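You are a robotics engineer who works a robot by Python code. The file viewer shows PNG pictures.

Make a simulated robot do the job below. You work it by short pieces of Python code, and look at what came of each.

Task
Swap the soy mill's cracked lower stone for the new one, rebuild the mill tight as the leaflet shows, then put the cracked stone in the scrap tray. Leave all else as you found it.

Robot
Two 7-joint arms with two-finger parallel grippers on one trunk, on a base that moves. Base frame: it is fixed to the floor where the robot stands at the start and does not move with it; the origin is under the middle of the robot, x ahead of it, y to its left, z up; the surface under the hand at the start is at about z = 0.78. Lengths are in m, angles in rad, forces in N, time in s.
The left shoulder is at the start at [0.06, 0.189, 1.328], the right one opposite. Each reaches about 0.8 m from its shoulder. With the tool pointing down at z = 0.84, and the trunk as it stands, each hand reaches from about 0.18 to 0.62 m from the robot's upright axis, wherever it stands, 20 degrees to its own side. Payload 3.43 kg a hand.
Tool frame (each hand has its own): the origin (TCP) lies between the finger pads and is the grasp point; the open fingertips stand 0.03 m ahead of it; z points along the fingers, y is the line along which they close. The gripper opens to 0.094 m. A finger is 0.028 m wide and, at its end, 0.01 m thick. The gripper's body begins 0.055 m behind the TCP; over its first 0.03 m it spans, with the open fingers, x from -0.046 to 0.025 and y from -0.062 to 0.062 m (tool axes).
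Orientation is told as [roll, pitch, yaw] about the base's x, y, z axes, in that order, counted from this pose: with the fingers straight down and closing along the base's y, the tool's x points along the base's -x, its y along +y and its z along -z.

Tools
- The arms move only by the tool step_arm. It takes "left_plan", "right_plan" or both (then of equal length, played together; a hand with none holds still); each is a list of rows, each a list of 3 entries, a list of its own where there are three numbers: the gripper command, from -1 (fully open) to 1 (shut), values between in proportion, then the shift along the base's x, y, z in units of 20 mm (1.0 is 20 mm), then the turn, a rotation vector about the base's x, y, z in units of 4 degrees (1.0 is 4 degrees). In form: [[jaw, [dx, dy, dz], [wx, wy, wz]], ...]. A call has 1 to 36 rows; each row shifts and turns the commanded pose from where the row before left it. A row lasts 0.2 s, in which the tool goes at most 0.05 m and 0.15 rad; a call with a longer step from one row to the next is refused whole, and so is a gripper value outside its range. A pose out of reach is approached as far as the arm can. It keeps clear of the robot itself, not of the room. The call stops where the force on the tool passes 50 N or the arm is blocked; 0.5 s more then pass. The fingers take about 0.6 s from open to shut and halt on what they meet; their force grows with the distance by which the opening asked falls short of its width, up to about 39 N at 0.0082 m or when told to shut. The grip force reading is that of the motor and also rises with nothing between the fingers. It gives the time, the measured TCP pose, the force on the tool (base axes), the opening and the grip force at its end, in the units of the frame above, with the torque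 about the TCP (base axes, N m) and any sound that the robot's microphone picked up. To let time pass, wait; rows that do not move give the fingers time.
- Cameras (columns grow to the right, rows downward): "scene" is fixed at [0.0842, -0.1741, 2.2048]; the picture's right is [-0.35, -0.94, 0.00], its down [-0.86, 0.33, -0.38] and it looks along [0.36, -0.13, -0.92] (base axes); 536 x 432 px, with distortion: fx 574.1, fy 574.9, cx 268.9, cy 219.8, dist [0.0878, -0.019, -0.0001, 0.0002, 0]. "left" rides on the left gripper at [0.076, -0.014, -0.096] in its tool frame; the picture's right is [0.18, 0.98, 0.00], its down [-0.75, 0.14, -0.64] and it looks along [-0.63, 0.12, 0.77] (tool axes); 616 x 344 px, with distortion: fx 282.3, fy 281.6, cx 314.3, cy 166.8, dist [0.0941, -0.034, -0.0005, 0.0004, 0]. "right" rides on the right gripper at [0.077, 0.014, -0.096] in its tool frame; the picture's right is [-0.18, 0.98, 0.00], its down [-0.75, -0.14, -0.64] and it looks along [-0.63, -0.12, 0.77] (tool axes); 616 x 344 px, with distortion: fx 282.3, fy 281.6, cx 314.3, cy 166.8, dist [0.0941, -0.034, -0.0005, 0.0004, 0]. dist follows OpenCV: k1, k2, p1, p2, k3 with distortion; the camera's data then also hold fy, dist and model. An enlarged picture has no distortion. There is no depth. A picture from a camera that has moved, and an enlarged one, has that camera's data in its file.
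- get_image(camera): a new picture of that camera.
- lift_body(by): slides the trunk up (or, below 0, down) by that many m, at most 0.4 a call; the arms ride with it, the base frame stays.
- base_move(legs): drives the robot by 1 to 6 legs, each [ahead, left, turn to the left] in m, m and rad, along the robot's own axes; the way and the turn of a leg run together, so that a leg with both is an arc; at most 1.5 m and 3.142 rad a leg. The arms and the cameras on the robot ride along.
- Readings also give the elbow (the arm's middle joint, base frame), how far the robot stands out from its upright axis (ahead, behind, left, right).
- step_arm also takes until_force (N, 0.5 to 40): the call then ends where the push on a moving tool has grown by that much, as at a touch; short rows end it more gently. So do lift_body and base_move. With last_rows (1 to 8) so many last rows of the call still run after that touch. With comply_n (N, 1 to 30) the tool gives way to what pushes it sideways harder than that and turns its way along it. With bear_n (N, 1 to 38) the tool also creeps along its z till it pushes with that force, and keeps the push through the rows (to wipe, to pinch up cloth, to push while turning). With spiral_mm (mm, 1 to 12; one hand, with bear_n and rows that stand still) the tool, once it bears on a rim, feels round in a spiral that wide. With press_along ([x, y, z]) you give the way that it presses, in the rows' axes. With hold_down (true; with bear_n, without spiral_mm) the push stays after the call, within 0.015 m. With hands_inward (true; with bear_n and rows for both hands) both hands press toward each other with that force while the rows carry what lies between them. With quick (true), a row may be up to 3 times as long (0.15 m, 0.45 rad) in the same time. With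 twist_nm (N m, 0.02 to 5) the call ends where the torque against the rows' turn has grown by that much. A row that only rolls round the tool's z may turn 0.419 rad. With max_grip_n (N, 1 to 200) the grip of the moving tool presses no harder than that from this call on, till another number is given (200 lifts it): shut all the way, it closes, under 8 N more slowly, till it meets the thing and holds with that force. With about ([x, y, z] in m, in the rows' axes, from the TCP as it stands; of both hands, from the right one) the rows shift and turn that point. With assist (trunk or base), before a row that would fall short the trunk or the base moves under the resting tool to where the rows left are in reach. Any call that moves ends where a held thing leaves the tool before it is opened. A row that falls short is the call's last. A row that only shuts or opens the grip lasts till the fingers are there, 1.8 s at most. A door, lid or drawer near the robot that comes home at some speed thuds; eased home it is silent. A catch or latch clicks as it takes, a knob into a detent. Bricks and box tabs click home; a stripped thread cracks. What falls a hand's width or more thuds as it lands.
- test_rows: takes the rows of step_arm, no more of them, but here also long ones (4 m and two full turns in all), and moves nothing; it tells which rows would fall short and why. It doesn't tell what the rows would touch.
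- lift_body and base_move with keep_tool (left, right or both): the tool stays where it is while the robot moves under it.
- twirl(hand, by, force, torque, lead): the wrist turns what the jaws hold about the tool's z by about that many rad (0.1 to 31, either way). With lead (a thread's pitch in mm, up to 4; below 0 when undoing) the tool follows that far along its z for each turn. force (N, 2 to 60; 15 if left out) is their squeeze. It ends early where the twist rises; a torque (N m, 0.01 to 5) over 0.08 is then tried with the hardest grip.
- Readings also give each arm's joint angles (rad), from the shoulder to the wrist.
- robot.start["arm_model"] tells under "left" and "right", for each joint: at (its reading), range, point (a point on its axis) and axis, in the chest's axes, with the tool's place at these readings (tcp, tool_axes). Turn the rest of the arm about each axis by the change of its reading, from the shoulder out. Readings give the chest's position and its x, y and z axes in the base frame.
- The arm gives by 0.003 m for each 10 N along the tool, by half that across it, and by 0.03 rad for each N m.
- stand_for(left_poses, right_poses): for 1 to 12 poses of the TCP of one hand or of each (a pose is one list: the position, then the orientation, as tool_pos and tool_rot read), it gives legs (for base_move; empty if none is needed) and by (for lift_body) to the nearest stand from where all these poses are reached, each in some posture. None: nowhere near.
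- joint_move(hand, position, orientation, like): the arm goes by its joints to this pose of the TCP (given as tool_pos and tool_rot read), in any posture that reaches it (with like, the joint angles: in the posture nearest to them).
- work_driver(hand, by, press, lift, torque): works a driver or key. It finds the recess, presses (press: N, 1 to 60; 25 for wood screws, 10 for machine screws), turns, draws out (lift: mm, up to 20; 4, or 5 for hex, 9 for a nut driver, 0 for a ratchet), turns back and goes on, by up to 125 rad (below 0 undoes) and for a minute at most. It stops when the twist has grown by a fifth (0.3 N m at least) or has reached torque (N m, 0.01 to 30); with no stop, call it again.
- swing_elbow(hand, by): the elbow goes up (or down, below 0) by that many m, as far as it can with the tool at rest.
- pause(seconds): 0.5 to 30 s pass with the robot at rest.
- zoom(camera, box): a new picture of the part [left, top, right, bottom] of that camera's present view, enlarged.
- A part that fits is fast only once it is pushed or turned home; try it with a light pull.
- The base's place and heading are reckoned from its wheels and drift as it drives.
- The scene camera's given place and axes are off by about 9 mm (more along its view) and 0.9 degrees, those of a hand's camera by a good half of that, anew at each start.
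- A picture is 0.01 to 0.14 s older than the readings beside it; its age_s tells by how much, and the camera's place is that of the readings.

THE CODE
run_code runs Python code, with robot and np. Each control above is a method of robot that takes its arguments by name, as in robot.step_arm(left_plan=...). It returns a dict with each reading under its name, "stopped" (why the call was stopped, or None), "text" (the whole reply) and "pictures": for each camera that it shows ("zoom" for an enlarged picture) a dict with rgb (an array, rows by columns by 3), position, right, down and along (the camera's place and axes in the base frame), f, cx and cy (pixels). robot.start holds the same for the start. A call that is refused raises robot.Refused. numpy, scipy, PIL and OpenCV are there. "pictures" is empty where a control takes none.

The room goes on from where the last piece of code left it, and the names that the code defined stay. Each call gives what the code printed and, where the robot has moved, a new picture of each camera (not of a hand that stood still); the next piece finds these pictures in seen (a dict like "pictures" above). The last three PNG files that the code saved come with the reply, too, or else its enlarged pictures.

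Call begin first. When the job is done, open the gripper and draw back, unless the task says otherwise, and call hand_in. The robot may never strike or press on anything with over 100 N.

Request:
begin()

```text
The code runs in /workdir/runs/start0.
time: 0.0
left_tool_pos: [0.4145, 0.0059, 1.1537]
left_tool_rot: [0.0, 0.0, 0.001]
left_force: [0.4, -0.4, 0.0]
left_moment: [0.05, -0.03, -0.01]
left_grip_width: 0.0942
left_grip_force: 0.0
left_joint angles: [-0.476, 0.543, 0.175, 1.81, 0.0, 0.614, 0.476]
left_elbow: [0.2508, 0.0905, 1.5619]
right_tool_pos: [0.2962, -0.3305, 1.1779]
right_tool_rot: [-0.001, 0.003, 0.0]
right_force: [0.6, 1.1, -0.3]
right_moment: [0.01, 0.0, 0.0]
right_grip_width: 0.094
right_grip_force: 0.0
right_joint angles: [0.538, 0.119, 0.356, 2.206, 0.0, 0.461, -0.539]
right_elbow: [0.1646, -0.2536, 1.6112]
trunk travel left (down, up): [-0.9, 0.09]
robot x, y, heading: [0.0015, 0.0023, -0.002]
stands out: [0.468, 0.23, 0.276, 0.392]
chest position: [0.0018, -0.0014, 1.3267]
chest axes: [[1.0, 0.0, -0.0012], [0.0, 1.0, 0.0009], [0.0012, -0.0009, 1.0]]
at 0 s; pictures: scene, right, left
```

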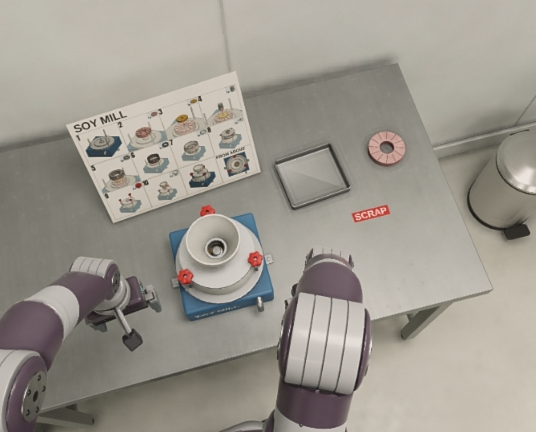

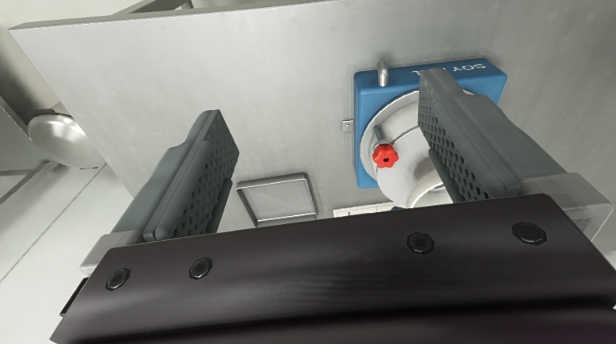

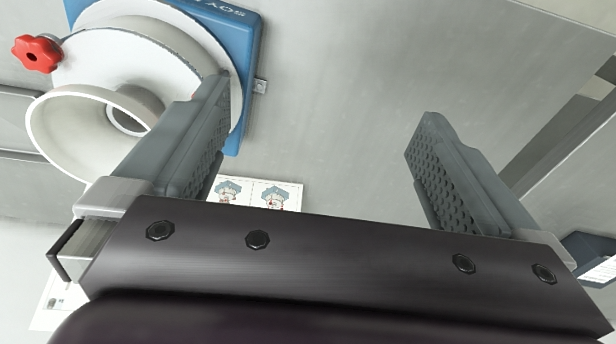

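```python
from PIL import Image
import cv2, time
def sv(p,name):
    Image.fromarray(p['rgb'] if isinstance(p,dict) else p).save(name)
r=robot.zoom(camera='scene',box=[60,65,270,230]); sv(r['pictures']['zoom'],'a.png')
print(r['text'])
r=robot.zoom(camera='scene',box=[150,195,290,330]); sv(r['pictures']['zoom'],'b.png')
r=robot.zoom(camera='scene',box=[260,110,430,240]); sv(r['pictures']['zoom'],'c.png')
print({k:(v if k!='rgb' else v.shape) for k,v in r['pictures']['zoom'].items()})
print(robot.start.keys())
print(robot.start['arm_model'])
```

```text
2.58 times; it has an f, cx and cy of its own
{'position': array([ 0.0842, -0.1741,  2.2048]), 'right': array([-0.3522, -0.9359,  0.    ]), 'down': array([-0.8645,  0.3253, -0.3831]), 'along': array([ 0.3585, -0.1349, -0.9237]), 'f': 1821.9, 'cx': 28.1, 'cy': 358.3, 'age_s': 0.087, 'rgb': (434, 536, 3)}
dict_keys(['stopped', 'text', 'time', 'left_tool_pos', 'left_tool_rot', 'left_force', 'left_moment', 'left_grip_width', 'left_grip_force', 'left_joint angles', 'left_elbow', 'right_tool_pos', 'right_tool_rot', 'right_force', 'right_moment', 'right_grip_width', 'right_grip_force', 'right_joint angles', 'right_elbow', 'trunk travel left (down, up)', 'robot x, y, heading', 'stands out', 'chest position', 'chest axes', 'pictures', 'arm_model'])
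{'left': {'at': [-0.47682, 0.5428, 0.17488, 1.80956, 0.0007, 0.61348, 0.47595], 'range': [[-2.25147, 2.25147], [-0.31416, 2.70526], [-0.45379, 1.65806], [0.03491, 2.56563], [-2.86234, 2.86234], [-2.00713, 0.95993], [-3.00197, 3.00197]], 'point': [[0.0585, 0.19, -0.0997], [0.0584, 0.1901, 0.0003], [0.1311, 0.1526, 0.1364], [0.2469, 0.0928, 0.2334], [0.3165, 0.0568, 0.1828], [0.4109, 0.008, 0.0326], [0.411, 0.0079, -0.0374]], 'axis': [[-0.0012, 0.0009, 1.0], [0.4589, 0.8885, -0.0003], [0.4589, 0.8885, -0.0003], [0.4589, 0.8885, -0.0003], [-0.5132, 0.2653, 0.8162], [0.4584, 0.8887, -0.0006], [-0.0018, 0.0017, 1.0]], 'slides': [False, False, False, False, False, False, False], 'tcp': [0.4112, 0.0077, -0.1724], 'tool_axes': [[-1.0, 0.0003, -0.0018], [0.0003, 1.0, -0.0017], [0.0018, -0.0017, -1.0]]}, 'right': {'at': [0.53843, 0.11816, 0.35517, 2.20697, 0.00017, 0.46094, -0.53843], 'range': [[-2.25147, 2.25147], [-0.31416, 2.70526], [-0.45379, 1.65806], [0.03491, 2.56563], [-2.86234, 2.86234], [-2.00713, 0.95993], [-3.00197, 3.00197]], 'point': [[0.0585, -0.1877, -0.0993], [0.0584, -0.1876, 0.0007], [0.0742, -0.197, 0.1583], [0.1627, -0.2499, 0.284], [0.2225, -0.2856, 0.222], [0.293, -0.3277, 0.0574], [0.2931, -0.3278, -0.0126]], 'axis': [[0.0012, -0.0009, -1.0], [0.5127, 0.8586, -0.0002], [0.5127, 0.8586, -0.0002], [0.5127, 0.8586, -0.0002], [0.3832, -0.229, -0.8948], [0.5128, 0.8585, -0.0001], [0.0015, -0.0011, -1.0]], 'slides': [False, False, False, False, False, False, False], 'tcp': [0.2933, -0.3279, -0.1476], 'tool_axes': [[-1.0, 0.0, -0.0015], [0.0, 1.0, -0.0011], [0.0015, -0.0011, -1.0]]}}
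at 0 s; pictures: a.png, b.png, c.png
```

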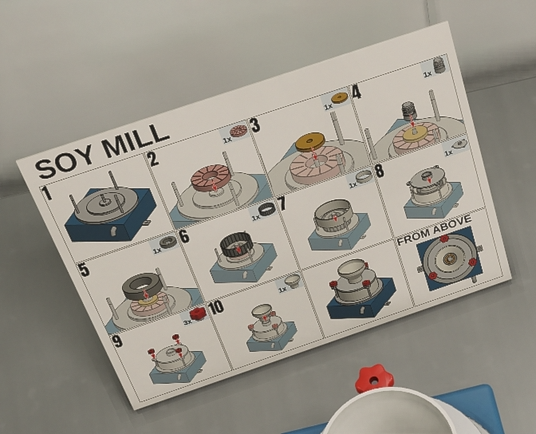

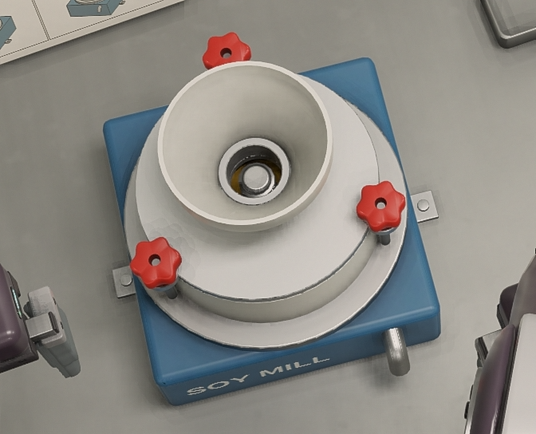

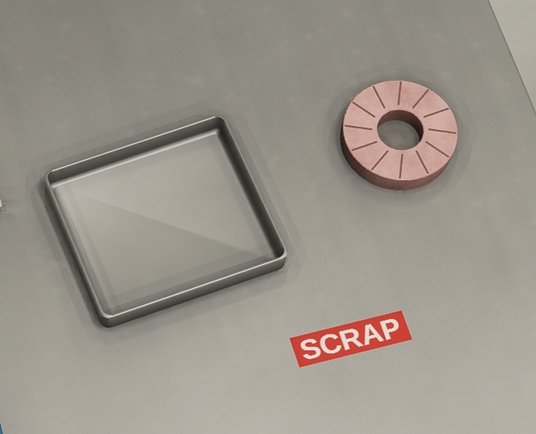

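```python
def zm(cam,box,name,scale=2):
    r=robot.zoom(camera=cam,box=box); p=r['pictures']['zoom']
    im=Image.fromarray(p['rgb'])
    if scale!=1: im=im.resize((int(im.width*scale),int(im.height*scale)),Image.LANCZOS)
    im.save(name); return p
zm('scene',[72,110,168,186],'a.png')
zm('scene',[155,78,251,154],'b.png')
zm('scene',[95,145,191,221],'c.png')
```

```text
at 0 s; pictures: a.png, b.png, c.png
```

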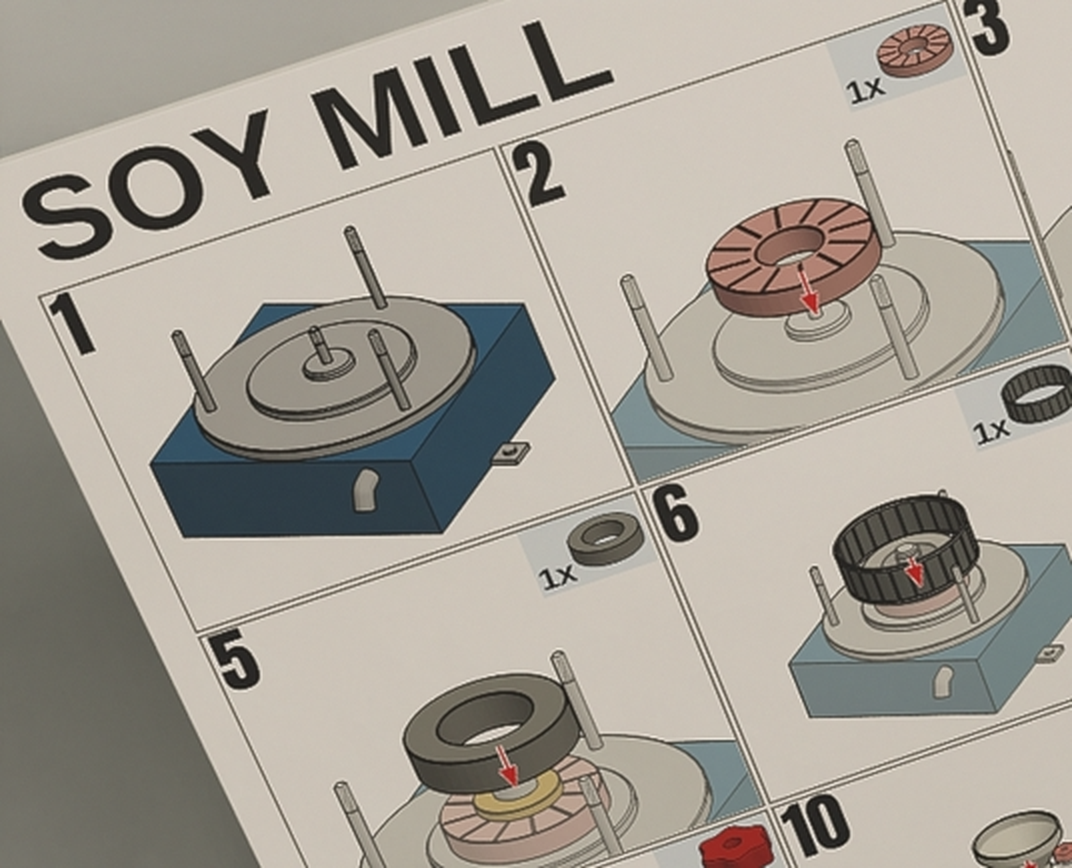

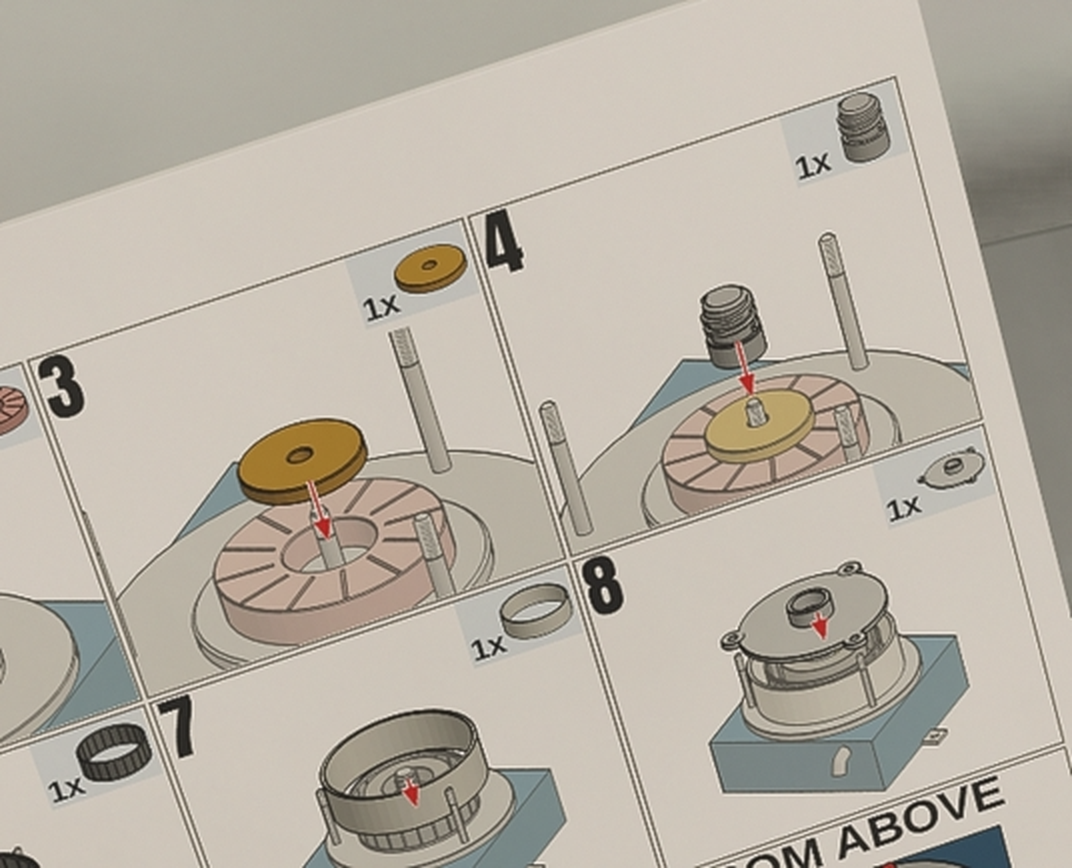

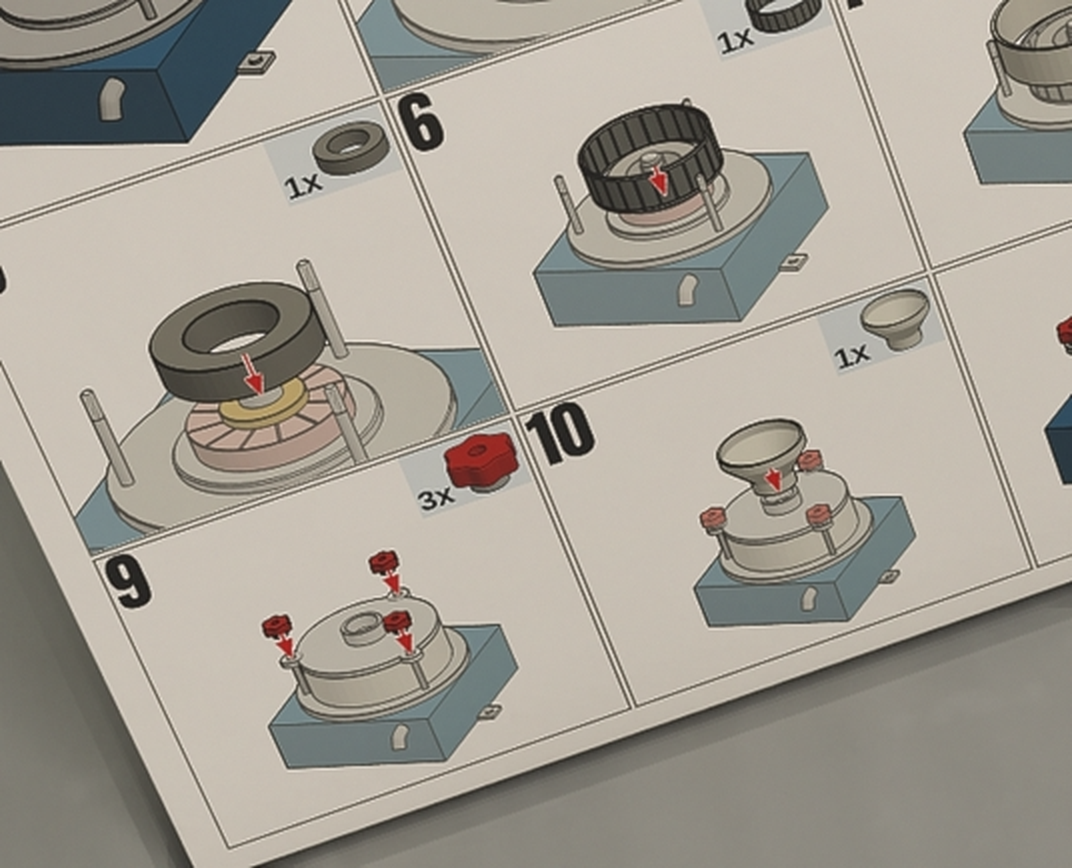

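```python
zm('scene',[170,120,266,196],'a.png')
zm('scene',[168,200,274,310],'b.png')
print(robot.start['text'])
```

```text
time: 0.0
left_tool_pos: [0.4145, 0.0059, 1.1537]
left_tool_rot: [0.0, 0.0, 0.001]
left_force: [0.4, -0.4, 0.0]
left_moment: [0.05, -0.03, -0.01]
left_grip_width: 0.0942
left_grip_force: 0.0
left_joint angles: [-0.476, 0.543, 0.175, 1.81, 0.0, 0.614, 0.476]
left_elbow: [0.2508, 0.0905, 1.5619]
right_tool_pos: [0.2962, -0.3305, 1.1779]
right_tool_rot: [-0.001, 0.003, 0.0]
right_force: [0.6, 1.1, -0.3]
right_moment: [0.01, 0.0, 0.0]
right_grip_width: 0.094
right_grip_force: 0.0
right_joint angles: [0.538, 0.119, 0.356, 2.206, 0.0, 0.461, -0.539]
right_elbow: [0.1646, -0.2536, 1.6112]
trunk travel left (down, up): [-0.9, 0.09]
robot x, y, heading: [0.0015, 0.0023, -0.002]
stands out: [0.468, 0.23, 0.276, 0.392]
chest position: [0.0018, -0.0014, 1.3267]
chest axes: [[1.0, 0.0, -0.0012], [0.0, 1.0, 0.0009], [0.0012, -0.0009, 1.0]]
at 0 s; pictures: a.png, b.png
```

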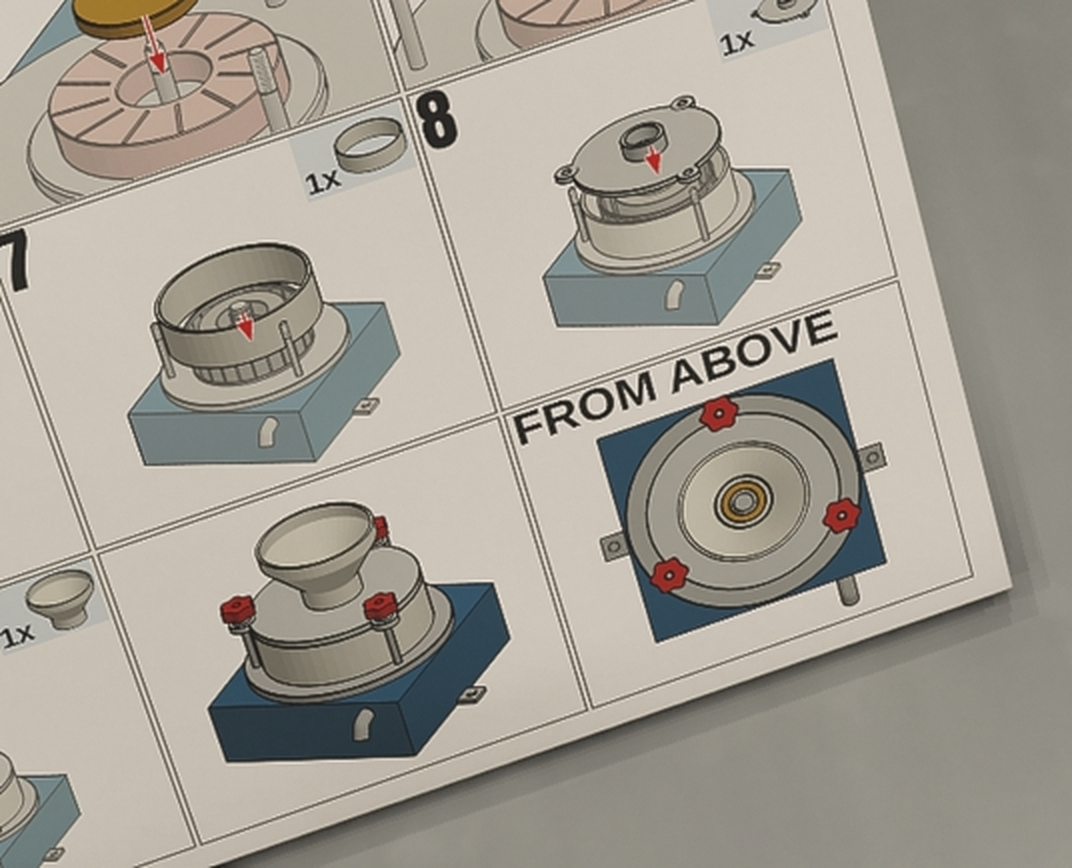

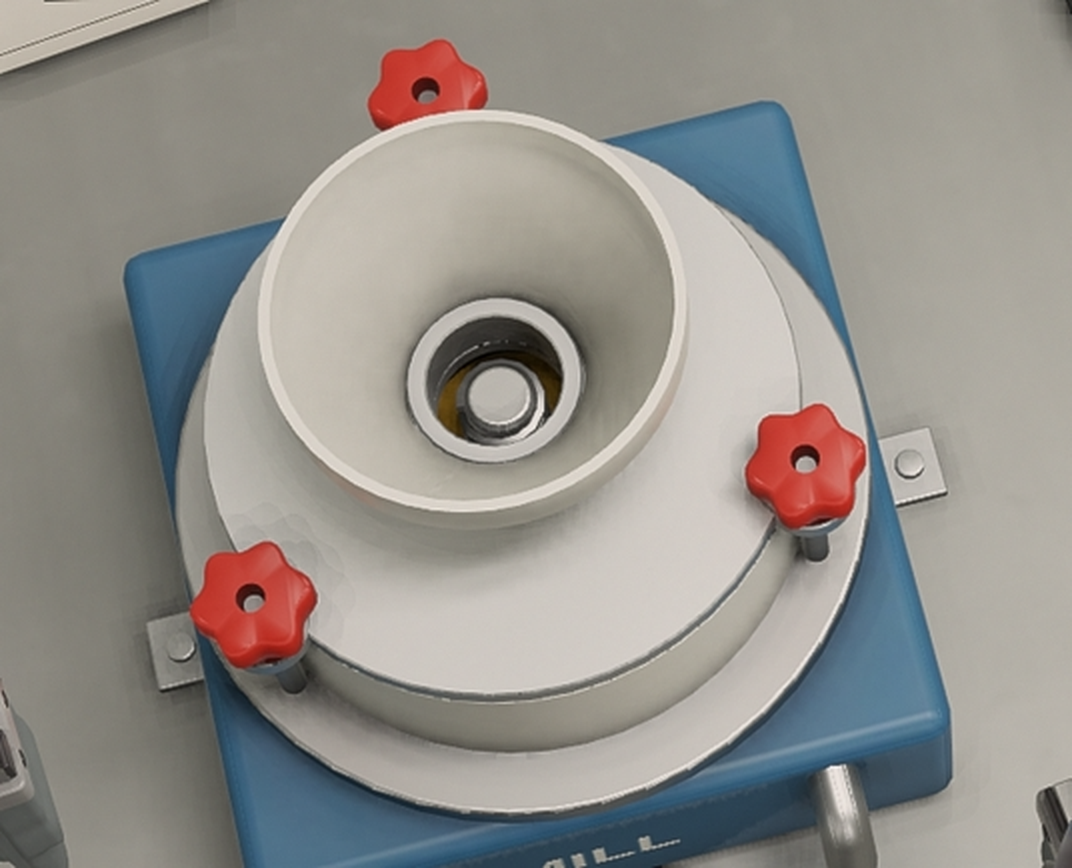

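```python
from scipy.spatial.transform import Rotation as Rot
np.set_printoptions(precision=4,suppress=True,linewidth=150)
P0=robot.start['pictures']
print({k:(v if k!='rgb' else v.shape) for k,v in P0['left'].items()})
def Kof(p): return np.array([[p['f'],0,p['cx']],[0,p.get('fy',p['f']),p['cy']],[0,0,1.]])
def ray(p,u,v):
    if 'dist' in p and p['dist'] is not None:
        x,y=cv2.undistortPoints(np.array([[[u,v]]],float),Kof(p),np.array(p['dist'],float))[0,0]
    else:
        x=(u-p['cx'])/p['f']; y=(v-p['cy'])/p.get('fy',p['f'])
    d=x*np.array(p['right'])+y*np.array(p['down'])+np.array(p['along'])
    return np.array(p['position']),d/np.linalg.norm(d)
def onz(p,u,v,z):
    o,d=ray(p,u,v); return o+d*(z-o[2])/d[2]
def proj(p,X):
    X=np.atleast_2d(X)-np.array(p['position'])
    c=np.stack([X@np.array(p['right']),X@np.array(p['down']),X@np.array(p['along'])],1)
    dist=np.array(p['dist'],float) if p.get('dist') is not None else np.zeros(5)
    uv,_=cv2.projectPoints(c,np.zeros(3),np.zeros(3),Kof(p),dist)
    return uv[:,0,:]
def tri(rays):
    A=np.zeros((3,3));b=np.zeros(3)
    for o,d in rays:
        M=np.eye(3)-np.outer(d,d);A+=M;b+=M@o
    X=np.linalg.solve(A,b)
    return X,[float(np.linalg.norm(np.cross(X-o,d))) for o,d in rays]
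S=P0['scene']
print('knob R',tri([ray(S,255.5,259),ray(P0['right'],385,156),ray(P0['left'],33,55)]))
for n,uv,z in [('knobR',(255.5,259),.96),('knobL',(185,276.5),.96),('knobF',(207.5,212),.96),('hopper',(212.5,239),1.0),('stone',(387,147),.8),('tray',(313,177),.78),('scrap',(371,213),.78),('tabR',(269,259),.78),('tabL',(176,283),.78),
  ('tbl1',(398,63),.78),('tbl2',(492,291),.78),('tbl3',(100,398),.78),('tbl4',(0,145),.78),('leafL',(112,222),.78),('leafR',(260,173),.78),('tray1',(276,163),.8),('tray2',(331,144),.8),('tray3',(351,188),.8),('tray4',(293,208),.8)]:
    print(n,onz(S,*uv,z))
```

```text
{'position': array([ 0.3367, -0.0092,  1.2494]), 'right': array([-0.1825,  0.9832, -0.0015]), 'down': array([0.755 , 0.1411, 0.6404]), 'along': array([ 0.6298,  0.1158, -0.7681]), 'f': 282.3, 'cx': 314.3, 'cy': 166.8, 'fy': 281.6, 'dist': array([ 0.0941, -0.034 , -0.0005,  0.0004,  0.    ]), 'model': 'radial', 'age_s': 0.023, 'rgb': (344, 616, 3)}
knob R (array([ 0.4916, -0.2749,  0.9466]), [0.019537866820403992, 0.015254160187076175, 0.005641961019229234])
knobR [ 0.4876 -0.2932  0.96  ]
knobL [ 0.5047 -0.1307  0.96  ]
knobF [ 0.6369 -0.2274  0.96  ]
hopper [ 0.5528 -0.2155  1.    ]
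stone [ 0.7186 -0.7637  0.8   ]
tray [ 0.7141 -0.5416  0.78  ]
scrap [ 0.5589 -0.6464  0.78  ]
tabR [ 0.5335 -0.3434  0.78  ]
tabL [ 0.5572 -0.0978  0.78  ]
tbl1 [ 0.976  -0.9226  0.78  ]
tbl2 [ 0.2573 -0.8404  0.78  ]
tbl3 [0.3533 0.1488 0.78  ]
tbl4 [1.1116 0.2394 0.78  ]
leafL [0.7786 0.0115 0.78  ]
leafR [ 0.7775 -0.4085  0.78  ]
tray1 [ 0.7811 -0.4573  0.8   ]
tray2 [ 0.7826 -0.6223  0.8   ]
tray3 [ 0.6382 -0.6199  0.8   ]
tray4 [ 0.6386 -0.4515  0.8   ]
at 0 s; pictures: none, as the robot has not moved
```

```python
R0=np.diag([-1.,1,-1])
ST=dict(robot.start)
LOG=[]
def upd(r):
    for k,v in r.items():
        if k!='pictures': ST[k]=v
    LOG.append({k:v for k,v in r.items() if k!='pictures'})
    return r
def Rof(rpy): return Rot.from_euler('xyz',rpy).as_matrix()@R0
def rpyof(R): return Rot.from_matrix(R@R0.T).as_euler('xyz')
def pos(h): return np.array(ST[h+'_tool_pos'],float)
def rot(h): return Rof(ST[h+'_tool_rot'])
JAW={'left':-1.,'right':-1.}
def jw(w): return float(np.clip(1-2*w/0.094,-1,1))
def brief(h,r=None):
    r=r or ST
    print(h,'t=%.1f'%r['time'],'pos',np.array(r[h+'_tool_pos']),'rot',np.array(r[h+'_tool_rot']),'F',r[h+'_force'],'M',r[h+'_moment'],'w',r[h+'_grip_width'],'gf',r[h+'_grip_force'],'stop:',r.get('stopped'))
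def mkrows(dp,rv,jaw,step=0.03,astep=0.12,n=None):
    dp=np.array(dp,float);rv=np.array(rv,float)
    if n is None: n=max(1,int(np.ceil(max(np.linalg.norm(dp)/step,np.linalg.norm(rv)/astep)-1e-9)))
    return [[jaw,list(map(float,dp/n/0.02)),list(map(float,rv/n/np.radians(4)))] for _ in range(n)]
def play(h,rows,**kw):
    r=None
    for i in range(0,len(rows),36):
        r=upd(robot.step_arm(**{h+'_plan':rows[i:i+36]},**kw))
        if r['stopped']: break
    JAW[h]=rows[-1][0]
    return r
def rel(h,dp=(0,0,0),rv=(0,0,0),jaw=None,step=0.03,astep=0.12,hold=0,quiet=False,n=None,**kw):
    jaw=JAW[h] if jaw is None else jaw
    rows=mkrows(dp,rv,jaw,step,astep,n)+[[jaw,[0,0,0],[0,0,0]]]*hold
    r=play(h,rows,**kw)
    if not quiet or r['stopped']: brief(h)
    return r
def goto(h,p=None,rpy=None,R=None,**kw):
    dp=np.zeros(3) if p is None else np.array(p,float)-pos(h)
    if rpy is not None: R=Rof(rpy)
    rv=np.zeros(3) if R is None else Rot.from_matrix(R@rot(h).T).as_rotvec()
    return rel(h,dp,rv,**kw)
r=rel('left',(0,0.12,0.0),(0,0,-2.9))
print(r['text'])
print(r['pictures'].keys())
```

```text
left t=6.2 pos [0.4133 0.126  1.155 ] rot [ 0.    -0.002 -2.899] F [0.4, 0.0, -0.3] M [0.04, -0.02, -0.01] w 0.0942 gf 0.1 stop: None
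time: 6.2
left_tool_pos: [0.4133, 0.126, 1.155]
left_tool_rot: [0.0, -0.002, -2.899]
left_force: [0.4, 0.0, -0.3]
left_moment: [0.04, -0.02, -0.01]
left_grip_width: 0.0942
left_grip_force: 0.1
left_joint angles: [-0.171, 0.412, 0.262, 1.936, 0.003, 0.534, -2.731]
left_elbow: [0.247, 0.1558, 1.578]
right_tool_pos: [0.2963, -0.3305, 1.178]
right_tool_rot: [0.001, 0.003, 0.0]
right_force: [0.1, -0.6, -0.6]
right_moment: [0.04, 0.02, 0.0]
right_grip_width: 0.094
right_grip_force: 0.1
right_joint angles: [0.539, 0.12, 0.354, 2.206, 0.0, 0.463, -0.541]
right_elbow: [0.162, -0.2519, 1.6084]
left joints allow a turn about the tool's z of: [0.175, -5.76]
trunk travel left (down, up): [-0.9, 0.09]
robot x, y, heading: [0.0015, 0.0023, -0.002]
stands out: [0.512, 0.23, 0.264, 0.392]
chest position: [0.0018, -0.001, 1.3267]
chest axes: [[1.0, 0.0, -0.0012], [0.0, 1.0, 0.0006], [0.0012, -0.0006, 1.0]]
dict_keys([])
at 6 s; pictures: scene, left
```

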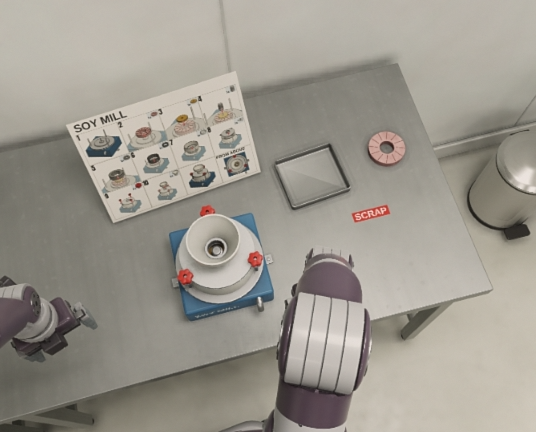

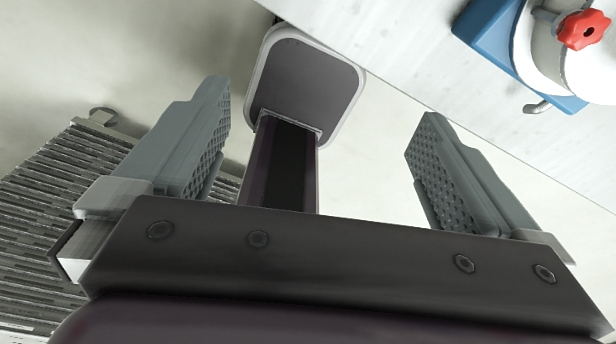

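```python
rel('left',(0,0,0.0),(0,0,2.9))
print(robot.test_rows(right_plan=mkrows((-0.13,-0.14,-0.22),(0,0,0),-1))['text'])
rel('right',(-0.13,-0.14,0),(0,0,0))
rel('right',(0,0,-0.22),(0,0,0.5))
print(ST['text'])
```

```text
left t=11.6 pos [0.4134 0.1253 1.1545] rot [-0.001 -0.002  0.005] F [0.8, 0.3, -0.7] M [0.0, 0.03, -0.02] w 0.0942 gf 0.1 stop: None
every row is in reach
right t=14.0 pos [ 0.1635 -0.4717  1.1773] rot [0.001 0.003 0.   ] F [-0.4, -0.1, -0.5] M [-0.02, 0.0, 0.03] w 0.094 gf 0.0 stop: None
right t=16.2 pos [ 0.1643 -0.4699  0.9576] rot [0.001 0.002 0.499] F [0.9, 0.1, -1.1] M [-0.01, 0.01, -0.01] w 0.094 gf 0.1 stop: None
time: 16.2
left_tool_pos: [0.4114, 0.127, 1.1548]
left_tool_rot: [-0.001, -0.001, 0.001]
left_force: [-0.6, -0.4, -0.2]
left_moment: [0.0, -0.03, 0.0]
left_grip_width: 0.0942
left_grip_force: 0.1
left_joint angles: [-0.171, 0.405, 0.312, 1.911, 0.005, 0.511, 0.166]
left_elbow: [0.2507, 0.1556, 1.5777]
right_tool_pos: [0.1643, -0.4699, 0.9576]
right_tool_rot: [0.001, 0.002, 0.499]
right_force: [0.9, 0.1, -1.1]
right_moment: [-0.01, 0.01, -0.01]
right_grip_width: 0.094
right_grip_force: 0.1
right_joint angles: [1.213, 0.859, 0.524, 1.831, -0.002, -0.072, -1.71]
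right_elbow: [0.1595, -0.4537, 1.4344]
right joints allow a turn about the tool's z of: [6.283, -4.014]
trunk travel left (down, up): [-0.9, 0.09]
robot x, y, heading: [0.0015, 0.0023, -0.002]
stands out: [0.46, 0.23, 0.263, 0.54]
chest position: [0.0001, -0.0014, 1.3356]
chest axes: [[1.0, 0.0, -0.0009], [0.0, 1.0, 0.001], [0.0009, -0.001, 1.0]]
at 16 s; pictures: scene, right, left
```

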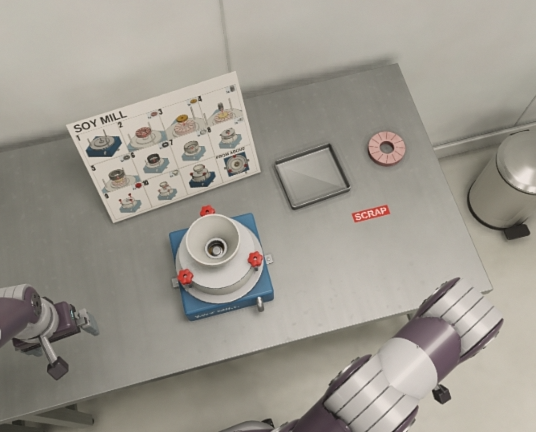

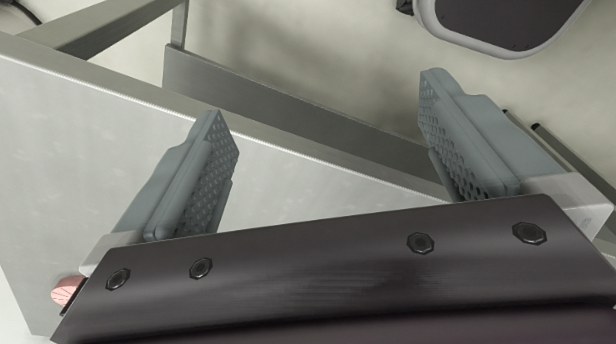

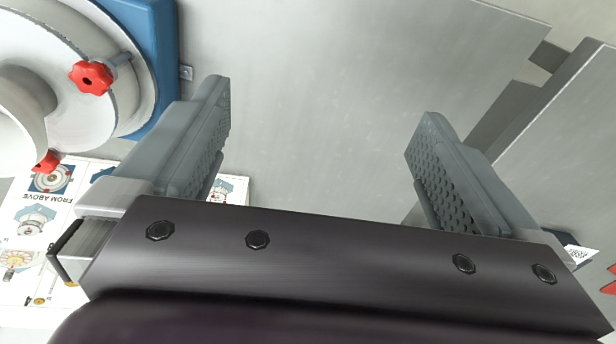

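```python
p=seen['right']
for z in (0.1,0.2,0.3):
    print(z,onz(p,167,45,z),onz(p,430,148,z),'base front',onz(p,440,38,z),onz(p,510,60,z))
print('edge',onz(p,0,55,.78),onz(p,240,132,.78),onz(p,440,205,.78))
p=seen['left']
print('left end',onz(p,553,28,.78),onz(p,470,140,.78),onz(p,478,2,.78), 'next',onz(p,603,42,.78),onz(p,490,160,.78))
print('legs',onz(S,405,338,0),onz(S,92,422,0))
print(robot.stand_for(left_poses=[[0.55,-0.22,1.1,0,0,0],[0.5,0.1,0.8,0,0,0]],right_poses=[[0.69,-0.74,0.8,0,0,0],[0.55,-0.22,0.9,0,0,0]]))
```

```text
0.1 [ 0.5149 -0.8417  0.1   ] [0.6054 0.1772 0.1   ] base front [ 0.229  -0.0342  0.1   ] [0.2231 0.2186 0.1   ]
0.2 [ 0.4703 -0.8051  0.2   ] [0.5514 0.1071 0.2   ] base front [ 0.2145 -0.0822  0.2   ] [0.2092 0.1441 0.2   ]
0.3 [ 0.4258 -0.7684  0.3   ] [0.4974 0.0369 0.3   ] base front [ 0.1999 -0.1302  0.3   ] [0.1952 0.0696 0.3   ]
edge [ 0.2704 -0.7327  0.78  ] [ 0.2849 -0.5175  0.78  ] [ 0.3201 -0.2322  0.78  ]
left end [0.394 0.483 0.78 ] [0.5991 0.4743 0.78  ] [0.3807 0.3569 0.78  ] next [0.3993 0.5698 0.78  ] [0.6381 0.54   0.78  ]
legs [ 0.303  -0.8092  0.    ] [0.4314 0.3708 0.    ]
{'stopped': None, 'text': 'legs: [[0.225, -0.45, 0.0]]\nby: -0.2', 'legs': [[0.225, -0.45, 0.0]], 'by': -0.2, 'pictures': {}}
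at 16 s; pictures: scene
```

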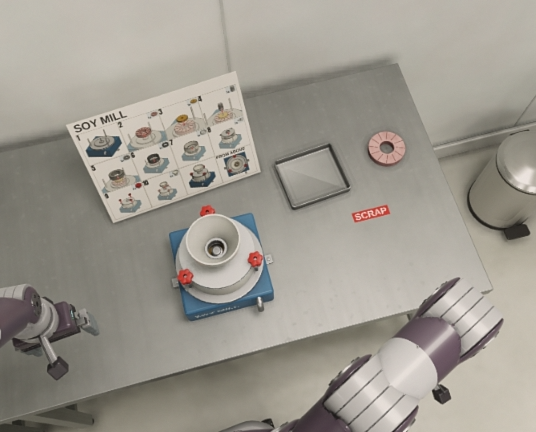

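```python
rel('right',(0,0,0.23),(0,0,-0.5))
rel('right',(0.15,0.10,0.0),(0,0,0))
r=upd(robot.base_move(legs=[[0,-0.40,0],[0.15,0,0]]))
print(r['text'])
```

```text
right t=18.2 pos [ 0.1627 -0.4682  1.1905] rot [ 0.002  0.003 -0.001] F [-0.3, -0.1, -0.4] M [0.05, 0.02, -0.01] w 0.094 gf 0.1 stop: None
right t=20.1 pos [ 0.3157 -0.3676  1.1896] rot [ 0.003  0.006 -0.001] F [0.4, -0.2, -0.6] M [-0.01, 0.01, 0.0] w 0.094 gf 0.1 stop: None
time: 24.3
left_tool_pos: [0.56, -0.2804, 1.1549]
left_tool_rot: [-0.001, 0.0, 0.002]
left_force: [0.6, 0.8, -0.1]
left_moment: [-0.03, -0.02, 0.0]
left_grip_width: 0.0942
left_grip_force: 0.0
left_joint angles: [-0.175, 0.382, 0.321, 1.906, 0.003, 0.531, 0.171]
left_elbow: [0.3948, -0.2542, 1.5761]
right_tool_pos: [0.4629, -0.7755, 1.1894]
right_tool_rot: [0.004, 0.004, 0.001]
right_force: [0.0, -0.6, 0.4]
right_moment: [-0.02, 0.01, -0.03]
right_grip_width: 0.094
right_grip_force: 0.0
right_joint angles: [0.613, 0.23, 0.251, 2.117, 0.002, 0.548, -0.614]
right_elbow: [0.3223, -0.6766, 1.607]
trunk travel left (down, up): [-0.902, 0.088]
robot x, y, heading: [0.151, -0.406, 0.006]
stands out: [0.461, 0.256, 0.264, 0.43]
chest position: [0.1493, -0.4096, 1.3313]
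chest axes: [[1.0, 0.0017, -0.0021], [-0.0017, 1.0, 0.0007], [0.0021, -0.0007, 1.0]]
at 24 s; pictures: scene, right, left
```

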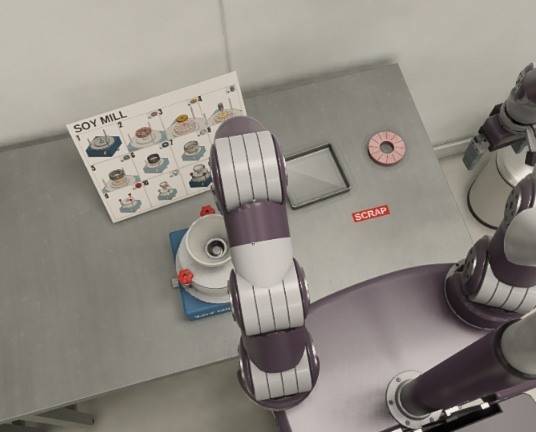

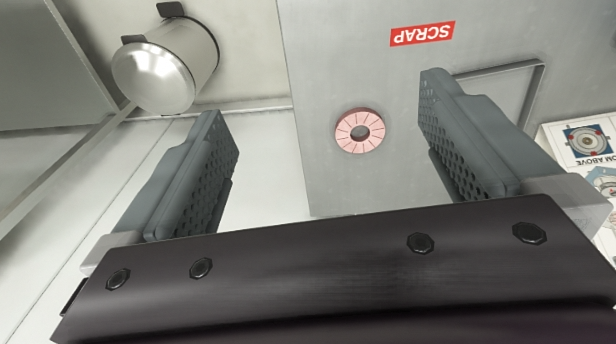

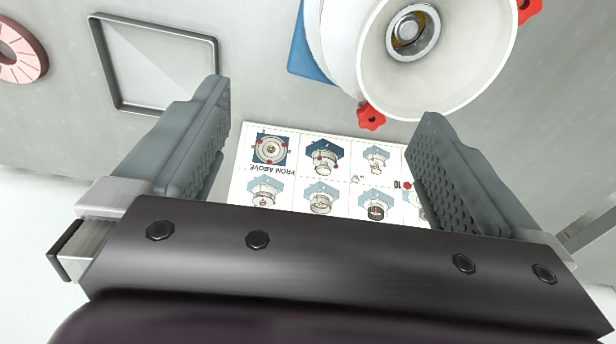

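```python
import pickle
def snap(cam,box=None):
    r=robot.zoom(camera=cam,box=list(map(float,box))) if box is not None else robot.get_image(camera=cam)
    p=dict(r['pictures']['zoom' if box is not None else cam])
    p['cam']=cam
    if cam!='scene': p['tp']=pos(cam);p['tR']=rot(cam)
    return p
r=robot.get_image(camera='left'); print(r.keys(), r['text'])
NOM={}
for h in ('left','right'):
    p=snap(h); Rc=np.stack([p['right'],p['down'],p['along']],1)
    NOM[h]=(p['tR'].T@(p['position']-p['tp']),p['tR'].T@Rc)
    print(h,NOM[h])
def lookpose(h,T,rpy,d,uv=(330,90)):
    R=Rof(rpy);t,Rc=NOM[h]
    v=np.array([(uv[0]-314.3)/282.3,(uv[1]-166.8)/281.6,1]);v/=np.linalg.norm(v)
    C=np.array(T)-d*(R@Rc@v)
    return C-R@t
T=(0.82,-0.2,0.88)
cal=[((0,-0.35,0),0.42),((0,-0.35,0.6),0.42),((0.3,-0.35,0.3),0.42),((0,-0.1,0.9),0.42),((-0.3,-0.2,0.0),0.45),((0,-0.35,-0.6),0.42),((0,-0.2,-1.0),0.40),((0.3,-0.3,-0.6),0.42),((0,-0.6,-0.2),0.48)]
for rpy,d in cal:
    P=lookpose('left',T,rpy,d)
    rv=Rot.from_matrix(Rof(rpy)@rot('left').T).as_rotvec()
    print(rpy,P,robot.test_rows(left_plan=mkrows(P-pos('left'),rv,-1))['text'][:200])
```

```text
dict_keys(['stopped', 'text', 'taken', 'pictures']) taken
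left (array([ 0.0767, -0.0146, -0.0944]), array([[ 0.1835, -0.753 , -0.632 ],
       [ 0.983 ,  0.1417,  0.1167],
       [ 0.0016, -0.6427,  0.7662]]))
right (array([ 0.0749,  0.0153, -0.0964]), array([[-0.1843, -0.7531, -0.6315],
       [ 0.9828, -0.1418, -0.1177],
       [-0.0009, -0.6424,  0.7663]]))
(0, -0.35, 0) [ 0.6355 -0.2391  1.1177] every row is in reach
(0, -0.35, 0.6) [ 0.6898 -0.3364  1.1177] every row is in reach
(0.3, -0.35, 0.3) [ 0.6878 -0.3686  1.0949] every row is in reach
(0, -0.1, 0.9) [ 0.7761 -0.3182  1.156 ] left hand would fall short: row 7, 8 (row 7: joint 6 at its end (1 is at the shoulder); short by 0.006 m and 0.017 rad; no clear posture reaches the last pose from here; it does with the base 0.1 m ah
(-0.3, -0.2, 0.0) [ 0.6562 -0.1483  1.1656] every row is in reach
(0, -0.35, -0.6) [ 0.6457 -0.1281  1.1177] every row is in reach
(0, -0.2, -1.0) [ 0.7161 -0.1058  1.1265] every row is in reach
(0.3, -0.3, -0.6) [ 0.6148 -0.2074  1.1034] every row is in reach
(0, -0.6, -0.2) [ 0.5283 -0.1886  1.096 ] left hand would fall short: row 5 (row 5: joint 2 at its end (1 is at the shoulder); short by 0.016 m and 0.087 rad; another posture of the arm reaches the last pose; with assist the robot looks for a
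at 24 s; pictures: scene
```

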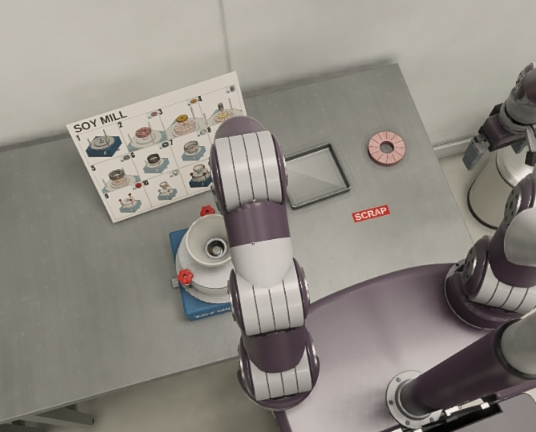

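```python
o,d=ray(S,66,125); print('leaf top',o+d*(0.0115-o[1])/d[1])
CALL=[]
cal=[((0,-0.35,0),0.44),((0,-0.35,0.6),0.44),((0.3,-0.35,0.3),0.46),((0,-0.25,0.9),0.44),((-0.3,-0.2,0.0),0.45),((0,-0.35,-0.6),0.44),((0,-0.2,-1.0),0.42),((0.3,-0.3,-0.6),0.45),((0.0,-0.15,-0.2),0.42)]
for rpy,d in cal:
    P=lookpose('left',T,rpy,d)
    rv=Rot.from_matrix(Rof(rpy)@rot('left').T).as_rotvec()
    t=robot.test_rows(left_plan=mkrows(P-pos('left'),rv,-1))['text']
    if not t.startswith('every'): print('skip',rpy,t[:100]); continue
    goto('left',P,rpy,hold=2,quiet=True)
    p=snap('left'); z=snap('left',[210,0,440,190])
    CALL.append((p,z))
    print(rpy,P,pos('left')-P,'cam offs',p['tR'].T@(p['position']-p['tp']),z['rgb'].shape)
ims=[c[0]['rgb'] for c in CALL]
while len(ims)%3: ims.append(ims[0]*0)
sv(np.vstack([np.hstack(ims[i:i+3]) for i in range(0,len(ims),3)]),'a.png')
sv(CALL[0][1],'b.png')
```

```text
leaf top [0.916  0.0115 1.0534]
(0, -0.35, 0) [ 0.6218 -0.2416  1.132 ] [-0.0028 -0.001   0.0013] cam offs [ 0.0773 -0.0132 -0.0943] (346, 616, 3)
(0, -0.35, 0.6) [ 0.6799 -0.3463  1.132 ] [ 0.0008  0.002  -0.0011] cam offs [ 0.0763 -0.0144 -0.0942] (346, 616, 3)
(0.3, -0.35, 0.3) [ 0.6671 -0.3913  1.1205] [ 0.002  -0.0024 -0.0019] cam offs [ 0.0789 -0.0124 -0.0957] (346, 616, 3)
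(0, -0.25, 0.9) [ 0.7456 -0.3607  1.1506] [-0.0015 -0.      0.0018] cam offs [ 0.0761 -0.014  -0.0954] (346, 616, 3)
(-0.3, -0.2, 0.0) [ 0.6562 -0.1483  1.1656] [-0.0001  0.0028 -0.0003] cam offs [ 0.077  -0.0152 -0.0948] (346, 616, 3)
(0, -0.35, -0.6) [ 0.6329 -0.1224  1.132 ] [ 0.001  -0.0014  0.0018] cam offs [ 0.0778 -0.0153 -0.0963] (346, 616, 3)
(0, -0.2, -1.0) [ 0.7078 -0.0975  1.1426] [-0.0016 -0.0017 -0.0016] cam offs [ 0.0765 -0.013  -0.095 ] (346, 616, 3)
(0.3, -0.3, -0.6) [ 0.5926 -0.2065  1.1236] [ 0.0022  0.0009 -0.001 ] cam offs [ 0.0784 -0.0147 -0.0958] (346, 616, 3)
(0.0, -0.15, -0.2) [ 0.6813 -0.2118  1.1497] [-0.001  -0.0009  0.0011] cam offs [ 0.0772 -0.0136 -0.0968] (346, 616, 3)
at 41 s; pictures: scene, left, a.png, b.png
```

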